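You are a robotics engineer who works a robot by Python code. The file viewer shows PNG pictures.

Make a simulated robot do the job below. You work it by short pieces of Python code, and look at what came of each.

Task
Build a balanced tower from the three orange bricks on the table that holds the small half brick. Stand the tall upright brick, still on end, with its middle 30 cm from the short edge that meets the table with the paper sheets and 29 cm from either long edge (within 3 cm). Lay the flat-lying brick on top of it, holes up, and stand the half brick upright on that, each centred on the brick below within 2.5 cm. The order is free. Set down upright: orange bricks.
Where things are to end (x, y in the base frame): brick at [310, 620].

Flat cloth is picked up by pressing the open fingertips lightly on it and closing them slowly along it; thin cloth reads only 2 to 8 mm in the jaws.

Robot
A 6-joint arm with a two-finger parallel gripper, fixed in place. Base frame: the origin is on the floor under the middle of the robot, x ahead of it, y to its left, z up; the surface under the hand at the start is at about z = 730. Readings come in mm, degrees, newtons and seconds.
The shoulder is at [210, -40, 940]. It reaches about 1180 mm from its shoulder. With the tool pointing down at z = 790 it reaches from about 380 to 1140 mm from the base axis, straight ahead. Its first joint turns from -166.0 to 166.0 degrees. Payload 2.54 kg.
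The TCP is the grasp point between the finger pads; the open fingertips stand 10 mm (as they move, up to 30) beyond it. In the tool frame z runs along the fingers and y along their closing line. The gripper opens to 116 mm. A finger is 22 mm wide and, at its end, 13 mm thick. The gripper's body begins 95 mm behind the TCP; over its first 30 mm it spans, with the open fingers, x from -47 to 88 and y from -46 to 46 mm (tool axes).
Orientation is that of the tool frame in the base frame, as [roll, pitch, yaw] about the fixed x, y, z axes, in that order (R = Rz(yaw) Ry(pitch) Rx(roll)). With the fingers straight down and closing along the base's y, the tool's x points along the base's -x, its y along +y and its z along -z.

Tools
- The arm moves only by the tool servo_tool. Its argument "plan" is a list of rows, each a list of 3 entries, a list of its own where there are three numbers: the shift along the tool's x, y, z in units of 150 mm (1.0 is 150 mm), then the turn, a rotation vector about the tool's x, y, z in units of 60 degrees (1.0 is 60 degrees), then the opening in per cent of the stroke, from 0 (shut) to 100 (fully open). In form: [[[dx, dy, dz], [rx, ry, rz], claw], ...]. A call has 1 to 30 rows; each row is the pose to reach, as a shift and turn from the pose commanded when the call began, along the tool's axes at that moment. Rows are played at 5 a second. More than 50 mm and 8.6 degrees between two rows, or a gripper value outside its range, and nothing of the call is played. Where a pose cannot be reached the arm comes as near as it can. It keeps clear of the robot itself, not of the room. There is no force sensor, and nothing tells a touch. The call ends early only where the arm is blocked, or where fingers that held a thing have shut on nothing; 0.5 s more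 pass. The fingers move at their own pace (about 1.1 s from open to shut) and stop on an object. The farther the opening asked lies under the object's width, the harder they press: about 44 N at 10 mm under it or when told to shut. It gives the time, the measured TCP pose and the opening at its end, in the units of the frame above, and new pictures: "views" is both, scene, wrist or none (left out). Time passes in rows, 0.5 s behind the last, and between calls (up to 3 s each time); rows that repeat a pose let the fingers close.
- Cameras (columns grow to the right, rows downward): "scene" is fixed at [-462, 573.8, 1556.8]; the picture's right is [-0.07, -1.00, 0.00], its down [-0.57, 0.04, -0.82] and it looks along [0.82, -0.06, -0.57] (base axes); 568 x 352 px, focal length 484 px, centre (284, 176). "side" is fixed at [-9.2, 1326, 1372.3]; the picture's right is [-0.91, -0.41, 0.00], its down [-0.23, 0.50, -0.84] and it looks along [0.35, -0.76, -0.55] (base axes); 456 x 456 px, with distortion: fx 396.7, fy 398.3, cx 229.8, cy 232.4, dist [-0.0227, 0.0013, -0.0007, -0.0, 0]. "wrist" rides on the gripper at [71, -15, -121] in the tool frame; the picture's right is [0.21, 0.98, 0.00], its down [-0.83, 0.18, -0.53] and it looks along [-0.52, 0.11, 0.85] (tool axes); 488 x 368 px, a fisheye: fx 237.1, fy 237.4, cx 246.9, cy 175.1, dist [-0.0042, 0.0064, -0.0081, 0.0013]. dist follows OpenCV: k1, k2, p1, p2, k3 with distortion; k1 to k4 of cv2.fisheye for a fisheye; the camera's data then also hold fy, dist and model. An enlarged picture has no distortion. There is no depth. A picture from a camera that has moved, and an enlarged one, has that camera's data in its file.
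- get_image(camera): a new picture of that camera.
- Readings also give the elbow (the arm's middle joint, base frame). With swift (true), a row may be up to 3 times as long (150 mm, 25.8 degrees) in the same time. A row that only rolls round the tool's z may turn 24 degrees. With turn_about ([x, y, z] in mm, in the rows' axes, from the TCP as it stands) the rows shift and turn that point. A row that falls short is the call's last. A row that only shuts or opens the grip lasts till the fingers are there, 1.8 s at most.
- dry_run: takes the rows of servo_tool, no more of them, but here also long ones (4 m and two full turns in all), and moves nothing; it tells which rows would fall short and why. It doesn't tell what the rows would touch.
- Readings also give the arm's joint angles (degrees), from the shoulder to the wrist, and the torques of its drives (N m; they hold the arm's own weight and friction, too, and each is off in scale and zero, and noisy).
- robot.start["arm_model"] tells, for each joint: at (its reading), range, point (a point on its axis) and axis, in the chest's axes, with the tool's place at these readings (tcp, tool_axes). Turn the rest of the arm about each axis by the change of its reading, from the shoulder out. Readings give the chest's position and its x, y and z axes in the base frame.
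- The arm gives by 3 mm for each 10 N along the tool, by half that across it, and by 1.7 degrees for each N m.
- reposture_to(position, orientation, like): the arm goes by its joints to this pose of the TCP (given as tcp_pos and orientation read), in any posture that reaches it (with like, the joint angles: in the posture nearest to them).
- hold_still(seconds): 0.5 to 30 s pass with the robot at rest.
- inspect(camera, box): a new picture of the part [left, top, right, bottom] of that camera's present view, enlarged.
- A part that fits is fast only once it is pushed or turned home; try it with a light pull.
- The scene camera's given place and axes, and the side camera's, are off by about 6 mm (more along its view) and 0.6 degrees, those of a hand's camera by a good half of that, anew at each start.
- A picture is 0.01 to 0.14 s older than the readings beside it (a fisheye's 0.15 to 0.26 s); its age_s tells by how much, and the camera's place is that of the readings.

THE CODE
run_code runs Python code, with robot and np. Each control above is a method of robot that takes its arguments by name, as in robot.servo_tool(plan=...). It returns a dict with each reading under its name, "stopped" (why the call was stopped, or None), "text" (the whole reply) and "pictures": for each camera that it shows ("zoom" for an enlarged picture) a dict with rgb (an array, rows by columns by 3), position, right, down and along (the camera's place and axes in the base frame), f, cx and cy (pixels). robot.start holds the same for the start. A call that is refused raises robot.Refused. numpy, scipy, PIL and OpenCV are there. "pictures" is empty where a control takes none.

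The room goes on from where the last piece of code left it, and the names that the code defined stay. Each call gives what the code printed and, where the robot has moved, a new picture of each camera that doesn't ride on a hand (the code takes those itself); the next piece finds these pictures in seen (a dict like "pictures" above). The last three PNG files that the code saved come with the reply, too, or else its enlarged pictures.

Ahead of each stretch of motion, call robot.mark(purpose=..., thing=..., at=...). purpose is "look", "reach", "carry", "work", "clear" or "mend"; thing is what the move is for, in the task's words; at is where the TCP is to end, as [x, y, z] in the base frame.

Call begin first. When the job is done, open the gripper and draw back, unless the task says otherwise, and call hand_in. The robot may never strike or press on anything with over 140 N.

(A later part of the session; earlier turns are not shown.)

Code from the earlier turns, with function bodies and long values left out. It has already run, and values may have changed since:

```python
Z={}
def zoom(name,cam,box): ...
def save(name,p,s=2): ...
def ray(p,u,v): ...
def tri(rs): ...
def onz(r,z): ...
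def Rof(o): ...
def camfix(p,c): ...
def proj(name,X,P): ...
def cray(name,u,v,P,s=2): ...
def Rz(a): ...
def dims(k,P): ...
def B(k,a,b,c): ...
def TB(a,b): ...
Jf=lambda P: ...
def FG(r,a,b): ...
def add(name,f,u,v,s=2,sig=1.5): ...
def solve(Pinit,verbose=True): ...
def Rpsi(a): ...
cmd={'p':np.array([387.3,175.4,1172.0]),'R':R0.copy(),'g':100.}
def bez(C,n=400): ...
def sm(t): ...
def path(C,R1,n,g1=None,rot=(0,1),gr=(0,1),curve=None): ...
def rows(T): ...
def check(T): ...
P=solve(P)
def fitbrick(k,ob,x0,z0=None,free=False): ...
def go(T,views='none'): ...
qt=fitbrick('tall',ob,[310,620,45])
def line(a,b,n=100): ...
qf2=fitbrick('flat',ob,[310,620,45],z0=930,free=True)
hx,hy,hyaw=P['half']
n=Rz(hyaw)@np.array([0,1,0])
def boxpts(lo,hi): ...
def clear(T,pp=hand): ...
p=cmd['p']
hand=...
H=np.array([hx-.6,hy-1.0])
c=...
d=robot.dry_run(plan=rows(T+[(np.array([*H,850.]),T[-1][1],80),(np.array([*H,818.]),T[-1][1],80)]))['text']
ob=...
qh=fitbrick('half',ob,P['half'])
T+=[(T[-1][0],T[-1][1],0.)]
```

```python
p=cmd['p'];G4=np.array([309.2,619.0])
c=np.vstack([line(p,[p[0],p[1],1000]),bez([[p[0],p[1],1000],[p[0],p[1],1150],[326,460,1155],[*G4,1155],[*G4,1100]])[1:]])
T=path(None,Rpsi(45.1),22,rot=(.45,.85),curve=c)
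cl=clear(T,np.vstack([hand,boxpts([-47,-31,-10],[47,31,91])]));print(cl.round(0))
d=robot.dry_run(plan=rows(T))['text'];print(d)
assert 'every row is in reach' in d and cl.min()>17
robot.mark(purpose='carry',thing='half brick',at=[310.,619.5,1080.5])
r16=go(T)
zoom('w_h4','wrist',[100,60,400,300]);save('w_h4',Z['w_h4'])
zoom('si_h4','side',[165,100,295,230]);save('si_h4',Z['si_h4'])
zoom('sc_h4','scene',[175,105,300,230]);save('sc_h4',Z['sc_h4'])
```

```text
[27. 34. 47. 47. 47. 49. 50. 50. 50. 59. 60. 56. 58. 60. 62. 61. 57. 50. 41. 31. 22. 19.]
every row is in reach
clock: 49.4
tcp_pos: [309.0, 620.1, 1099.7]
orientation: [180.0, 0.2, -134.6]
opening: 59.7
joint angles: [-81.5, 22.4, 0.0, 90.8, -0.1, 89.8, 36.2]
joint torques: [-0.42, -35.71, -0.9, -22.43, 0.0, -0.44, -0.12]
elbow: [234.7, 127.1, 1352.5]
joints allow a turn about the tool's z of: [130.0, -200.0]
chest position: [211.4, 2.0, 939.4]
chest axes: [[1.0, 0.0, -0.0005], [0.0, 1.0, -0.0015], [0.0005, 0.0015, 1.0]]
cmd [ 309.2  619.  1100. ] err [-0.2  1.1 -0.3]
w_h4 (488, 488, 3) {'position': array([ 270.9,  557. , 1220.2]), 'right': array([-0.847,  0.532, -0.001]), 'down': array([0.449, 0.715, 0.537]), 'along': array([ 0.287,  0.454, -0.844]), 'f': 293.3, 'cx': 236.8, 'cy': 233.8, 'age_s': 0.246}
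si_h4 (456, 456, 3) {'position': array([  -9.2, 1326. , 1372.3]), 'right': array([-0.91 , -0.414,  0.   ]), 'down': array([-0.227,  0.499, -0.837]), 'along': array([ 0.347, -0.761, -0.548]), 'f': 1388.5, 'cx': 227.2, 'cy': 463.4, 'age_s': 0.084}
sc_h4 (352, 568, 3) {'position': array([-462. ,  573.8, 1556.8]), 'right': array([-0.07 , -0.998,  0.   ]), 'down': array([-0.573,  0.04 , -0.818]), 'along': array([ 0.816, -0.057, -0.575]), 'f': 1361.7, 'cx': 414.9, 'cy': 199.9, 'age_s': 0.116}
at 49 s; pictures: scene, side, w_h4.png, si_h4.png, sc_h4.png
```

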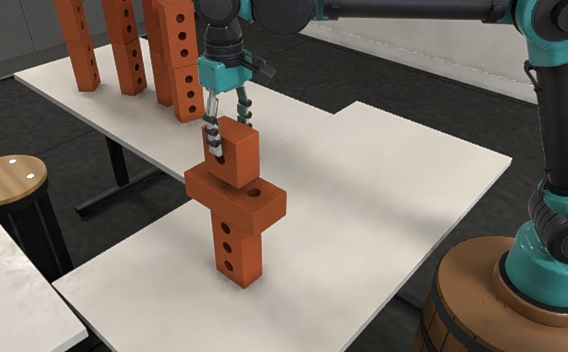

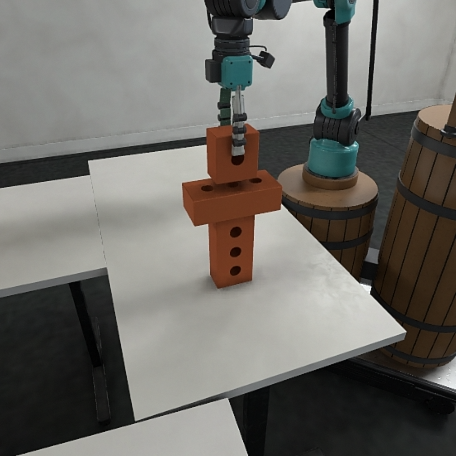

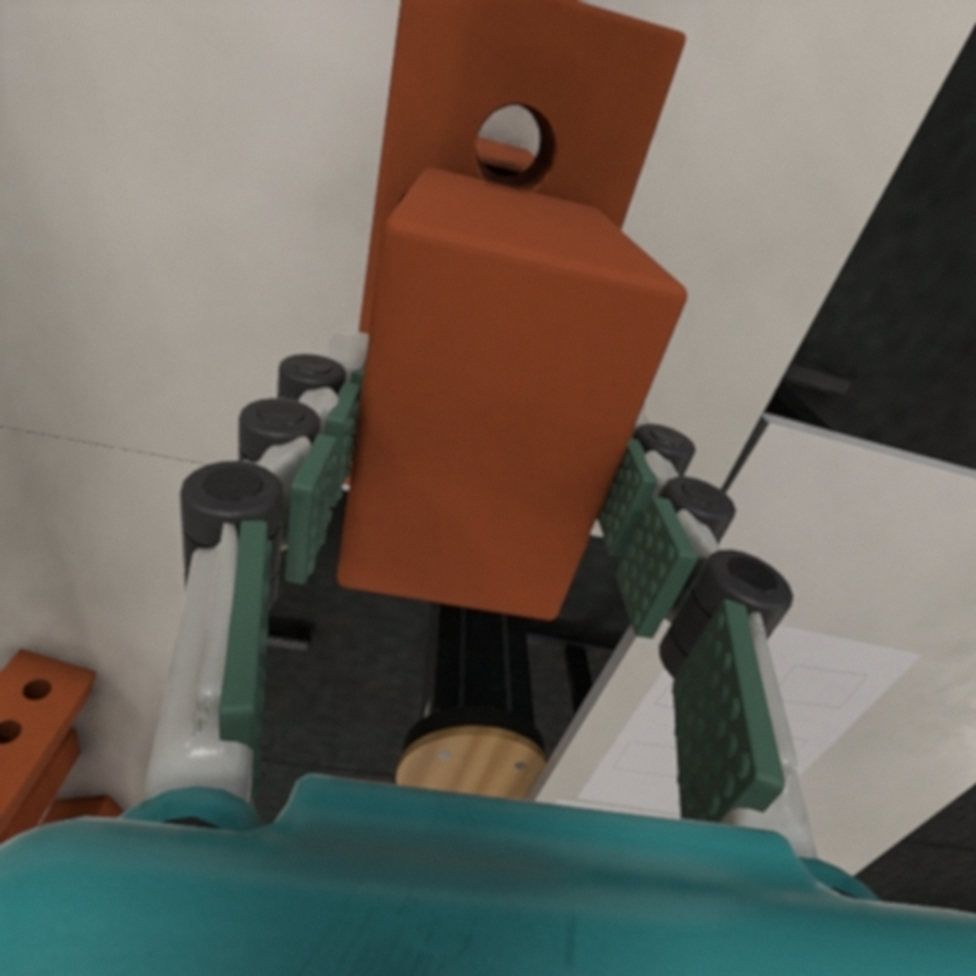

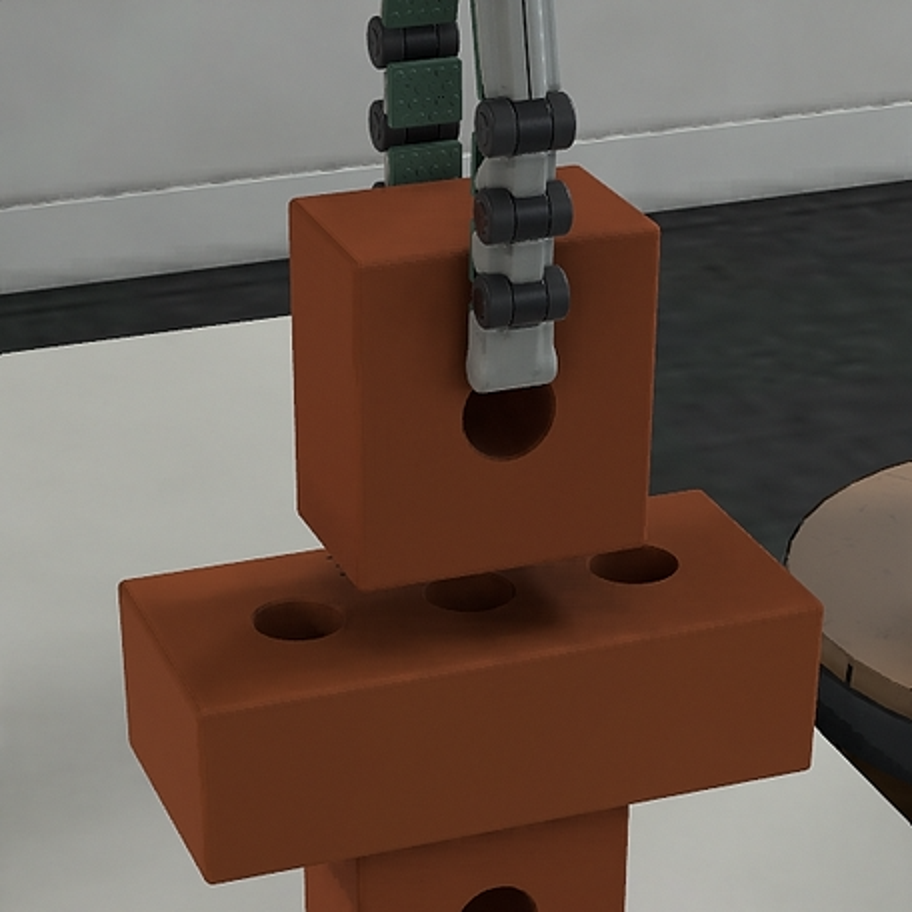

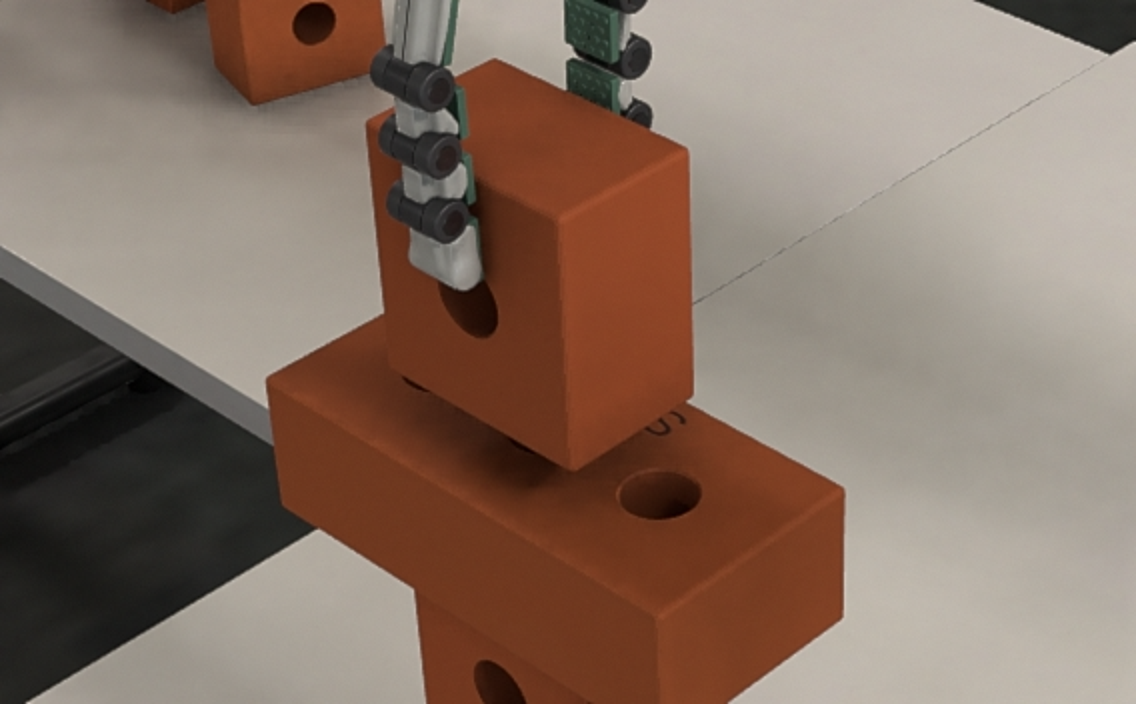

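```python
ob=[('si_h4',(1,-1,1),(288,199)),('si_h4',(1,1,1),(357,264)),('si_h4',(-1,1,1),(660,225)),('si_h4',(-1,-1,1),(579,164)),('si_h4',(1,1,0),(363,593)),('si_h4',(-1,1,0),(646,542)),('si_h4',(1,-1,0),(297,513)),
('sc_h4',(1,1,1),(365,123)),('sc_h4',(1,-1,1),(495,56)),('sc_h4',(-1,-1,1),(690,149)),('sc_h4',(-1,1,1),(558,220)),('sc_h4',(-1,1,0),(572,473)),('sc_h4',(-1,-1,0),(694,395))]
q=fitbrick('half',ob,[310,620,45],z0=1008,free=True);gap=q[3]-(qf2[3]+P['dim'][2]+1.4);off=q[:2]-(qf2[:2]+qt[:2])/2;print(off,gap)
assert np.linalg.norm(off)<5 and 16<gap<22
T=path([[*(cmd['p'][:2]-off),cmd['p'][2]-gap-0.8]],Rpsi(45.1),6)
r17=go(T)
if not r17['stopped'] and r17['opening']>55:
    robot.mark(purpose='clear',thing='half brick',at=cmd['p'].tolist())
    r18=go([(cmd['p'],cmd['R'],100.)])
zoom('si_h5','side',[165,100,295,230]);save('si_h5',Z['si_h5'])
zoom('sc_h5','scene',[175,105,300,230]);save('sc_h5',Z['sc_h5'])
```

```text
half [ 308.36  619.8    45.56 1010.62    0.16   -0.25] rms 0.59
[-1.702  0.17 ] 20.627557665302106
clock: 50.8
tcp_pos: [310.4, 619.2, 1079.3]
orientation: [-179.8, -0.2, -134.5]
opening: 59.7
joint angles: [-81.4, 22.7, 0.0, 93.6, 0.0, 90.0, 36.0]
joint torques: [-0.6, -34.2, -0.45, -21.21, -0.21, -0.45, 0.02]
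elbow: [234.6, 131.4, 1348.9]
joints allow a turn about the tool's z of: [130.0, -200.0]
chest position: [211.4, 2.0, 939.4]
chest axes: [[1.0, 0.0, -0.0005], [0.0, 1.0, -0.0014], [0.0005, 0.0014, 1.0]]
cmd [ 310.902  618.83  1078.572] err [-0.502  0.37   0.728]
clock: 52.0
tcp_pos: [311.8, 620.1, 1077.4]
orientation: [179.8, 0.1, -134.6]
opening: 116.1
joint angles: [-81.3, 22.5, 0.0, 93.9, 0.1, 89.7, 35.9]
joint torques: [-0.58, -34.04, -0.71, -22.54, -0.05, -0.2, -0.09]
elbow: [236.7, 129.0, 1350.2]
joints allow a turn about the tool's z of: [130.0, -200.0]
chest position: [211.4, 2.0, 939.4]
chest axes: [[1.0, 0.0, -0.0005], [0.0, 1.0, -0.0015], [0.0005, 0.0015, 1.0]]
cmd [ 310.902  618.83  1078.572] err [ 0.898  1.27  -1.172]
si_h5 (456, 456, 3) {'position': array([  -9.2, 1326. , 1372.3]), 'right': array([-0.91 , -0.414,  0.   ]), 'down': array([-0.227,  0.499, -0.837]), 'along': array([ 0.347, -0.761, -0.548]), 'f': 1388.5, 'cx': 227.2, 'cy': 463.4, 'age_s': 0.062}
sc_h5 (352, 568, 3) {'position': array([-462. ,  573.8, 1556.8]), 'right': array([-0.07 , -0.998,  0.   ]), 'down': array([-0.573,  0.04 , -0.818]), 'along': array([ 0.816, -0.057, -0.575]), 'f': 1361.7, 'cx': 414.9, 'cy': 199.9, 'age_s': 0.093}
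at 52 s; pictures: scene, side, si_h5.png, sc_h5.png
```

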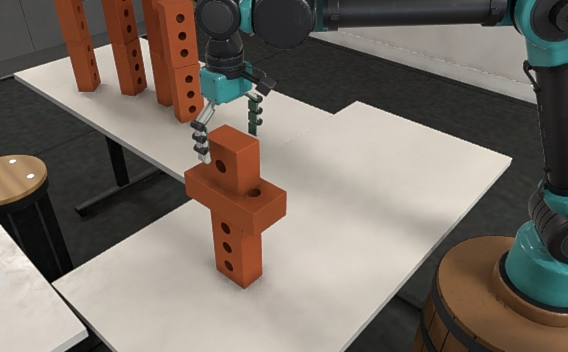

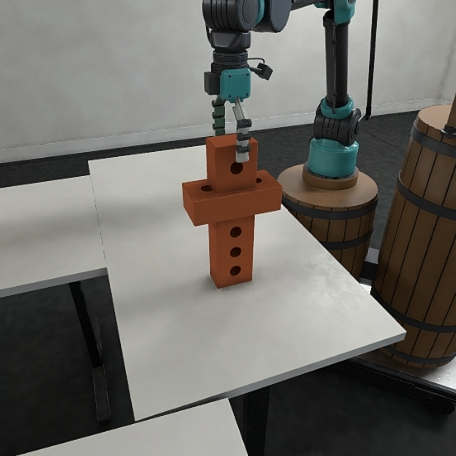

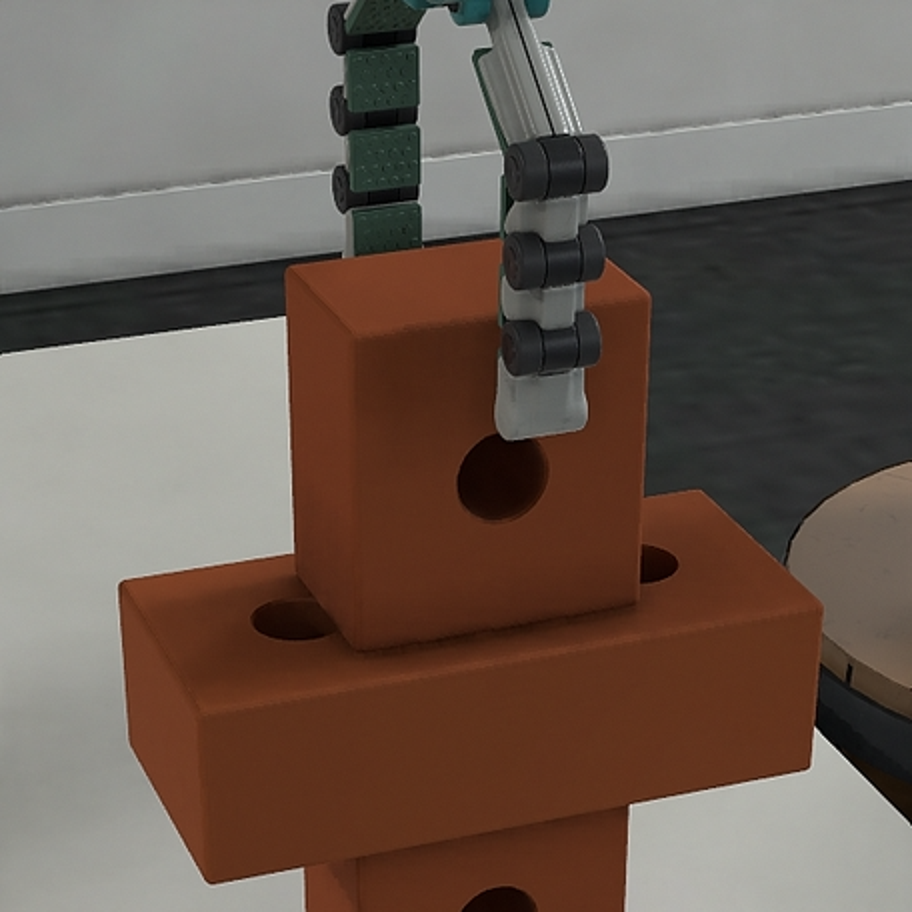

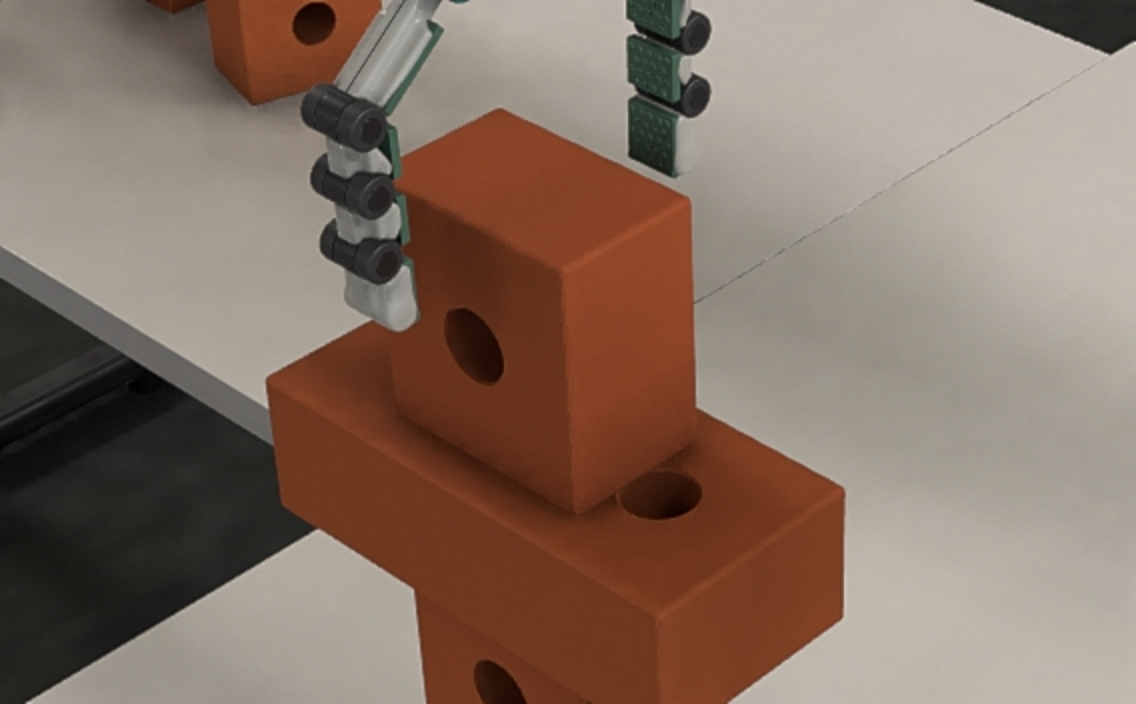

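```python
p=cmd['p'];E=[305.,520.,1215.]
T=path([[p[0],p[1],1150],[p[0],p[1],1195],E],cmd['R'],9)
d=robot.dry_run(plan=rows(T))['text'];print(d);assert 'every row is in reach' in d
robot.mark(purpose='clear',thing='half brick',at=E)
r19=go(T)
zoom('si_e','side',[150,128,320,298]);save('si_e',Z['si_e'])
zoom('sc_e','scene',[150,118,330,295]);save('sc_e',Z['sc_e'])
ob=[('si_h5',(1,-1,1),(284,267)),('si_h5',(1,1,1),(354,335)),('si_h5',(-1,1,1),(651,293)),('si_h5',(1,1,0),(359,653)),('si_h5',(-1,1,0),(639,601)),
('sc_h5',(1,-1,1),(500,106)),('sc_h5',(-1,-1,1),(692,198)),('sc_h5',(-1,1,1),(563,271)),('sc_h5',(-1,1,0),(577,515))]
q=fitbrick('half',ob,[310,620,45],z0=990,free=True)
x,y,yaw,L,W=P['table'];u=(np.array([qt[0]-x,qt[1]-y,0]))@Rz(yaw)
print('to short edge',u[0]+L/2,'to long edges',W/2-u[1],W/2+u[1],'flat off',np.linalg.norm(qf2[:2]-qt[:2]),'half off',np.linalg.norm(q[:2]-qf2[:2]))
```

```text
every row is in reach
clock: 54.2
tcp_pos: [304.1, 523.6, 1214.1]
orientation: [179.7, 0.1, -134.6]
opening: 116.1
joint angles: [-80.5, 10.8, 0.0, 77.7, 0.1, 89.7, 35.1]
joint torques: [-1.24, -26.64, -0.18, -22.67, -0.11, -0.22, -0.09]
elbow: [224.4, 41.0, 1377.2]
joints allow a turn about the tool's z of: [130.0, -200.0]
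chest position: [211.4, 1.6, 939.4]
chest axes: [[1.0, 0.0, -0.0005], [0.0, 1.0, -0.0011], [0.0005, 0.0011, 1.0]]
cmd [ 305.  520. 1215.] err [-0.9  3.6 -0.9]
si_e (456, 456, 3) {'position': array([  -9.2, 1326. , 1372.3]), 'right': array([-0.91 , -0.414,  0.   ]), 'down': array([-0.227,  0.499, -0.837]), 'along': array([ 0.347, -0.761, -0.548]), 'f': 1062.3, 'cx': 213.9, 'cy': 279.7, 'age_s': 0.124}
sc_e (352, 568, 3) {'position': array([-462. ,  573.8, 1556.8]), 'right': array([-0.07 , -0.998,  0.   ]), 'down': array([-0.573,  0.04 , -0.818]), 'along': array([ 0.816, -0.057, -0.575]), 'f': 961.6, 'cx': 371.5, 'cy': 115.3, 'age_s': 0.088}
half [310.25 619.42  45.68 990.4    0.17  -0.05] rms 0.57
to short edge 301.64673302640523 to long edges 289.0006485702173 289.9826296215415 flat off 1.3168920823546144 half off 0.7510920610705148
at 54 s; pictures: scene, side, si_e.png, sc_e.png
```

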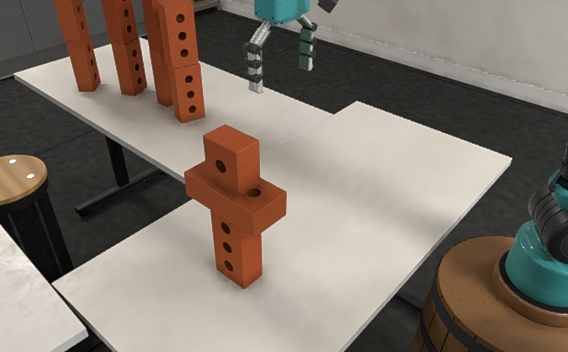

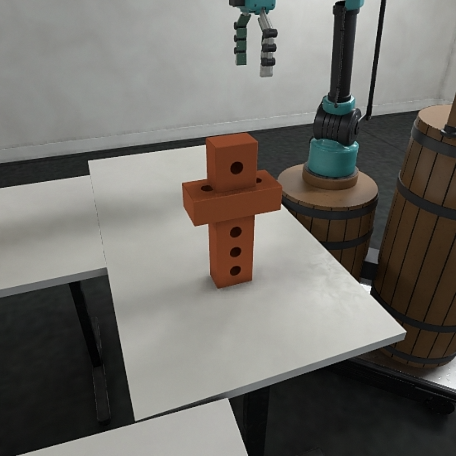

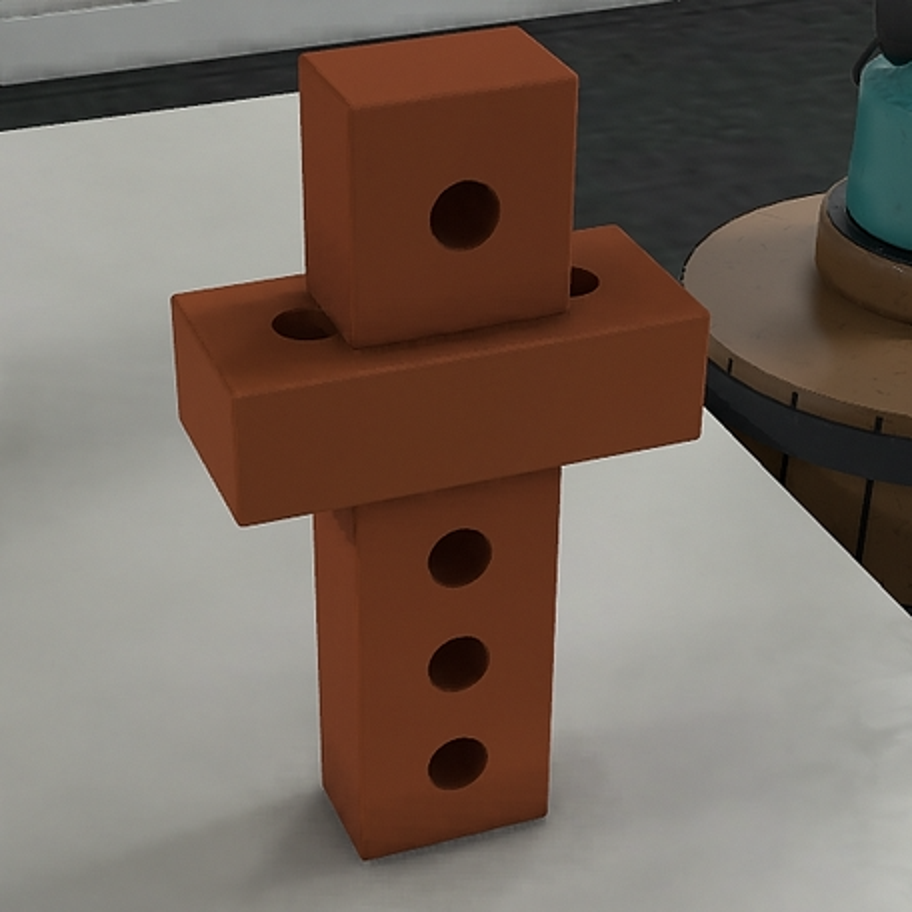

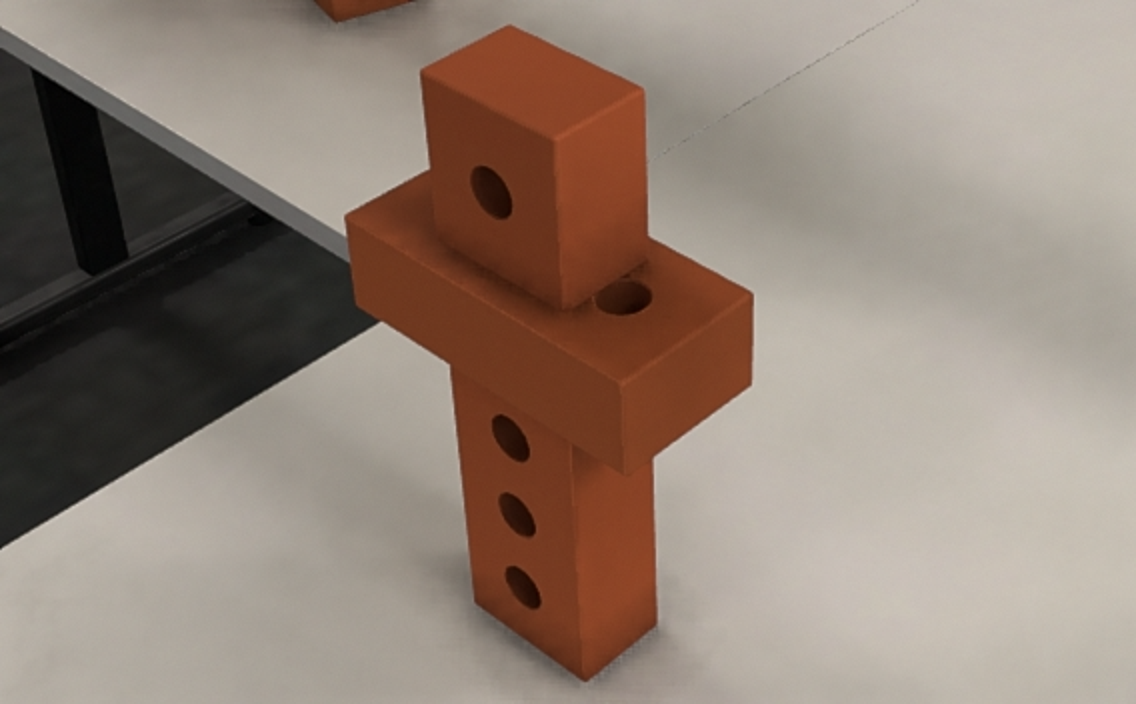

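Request:
hand_in()

```text
Handed in.
```

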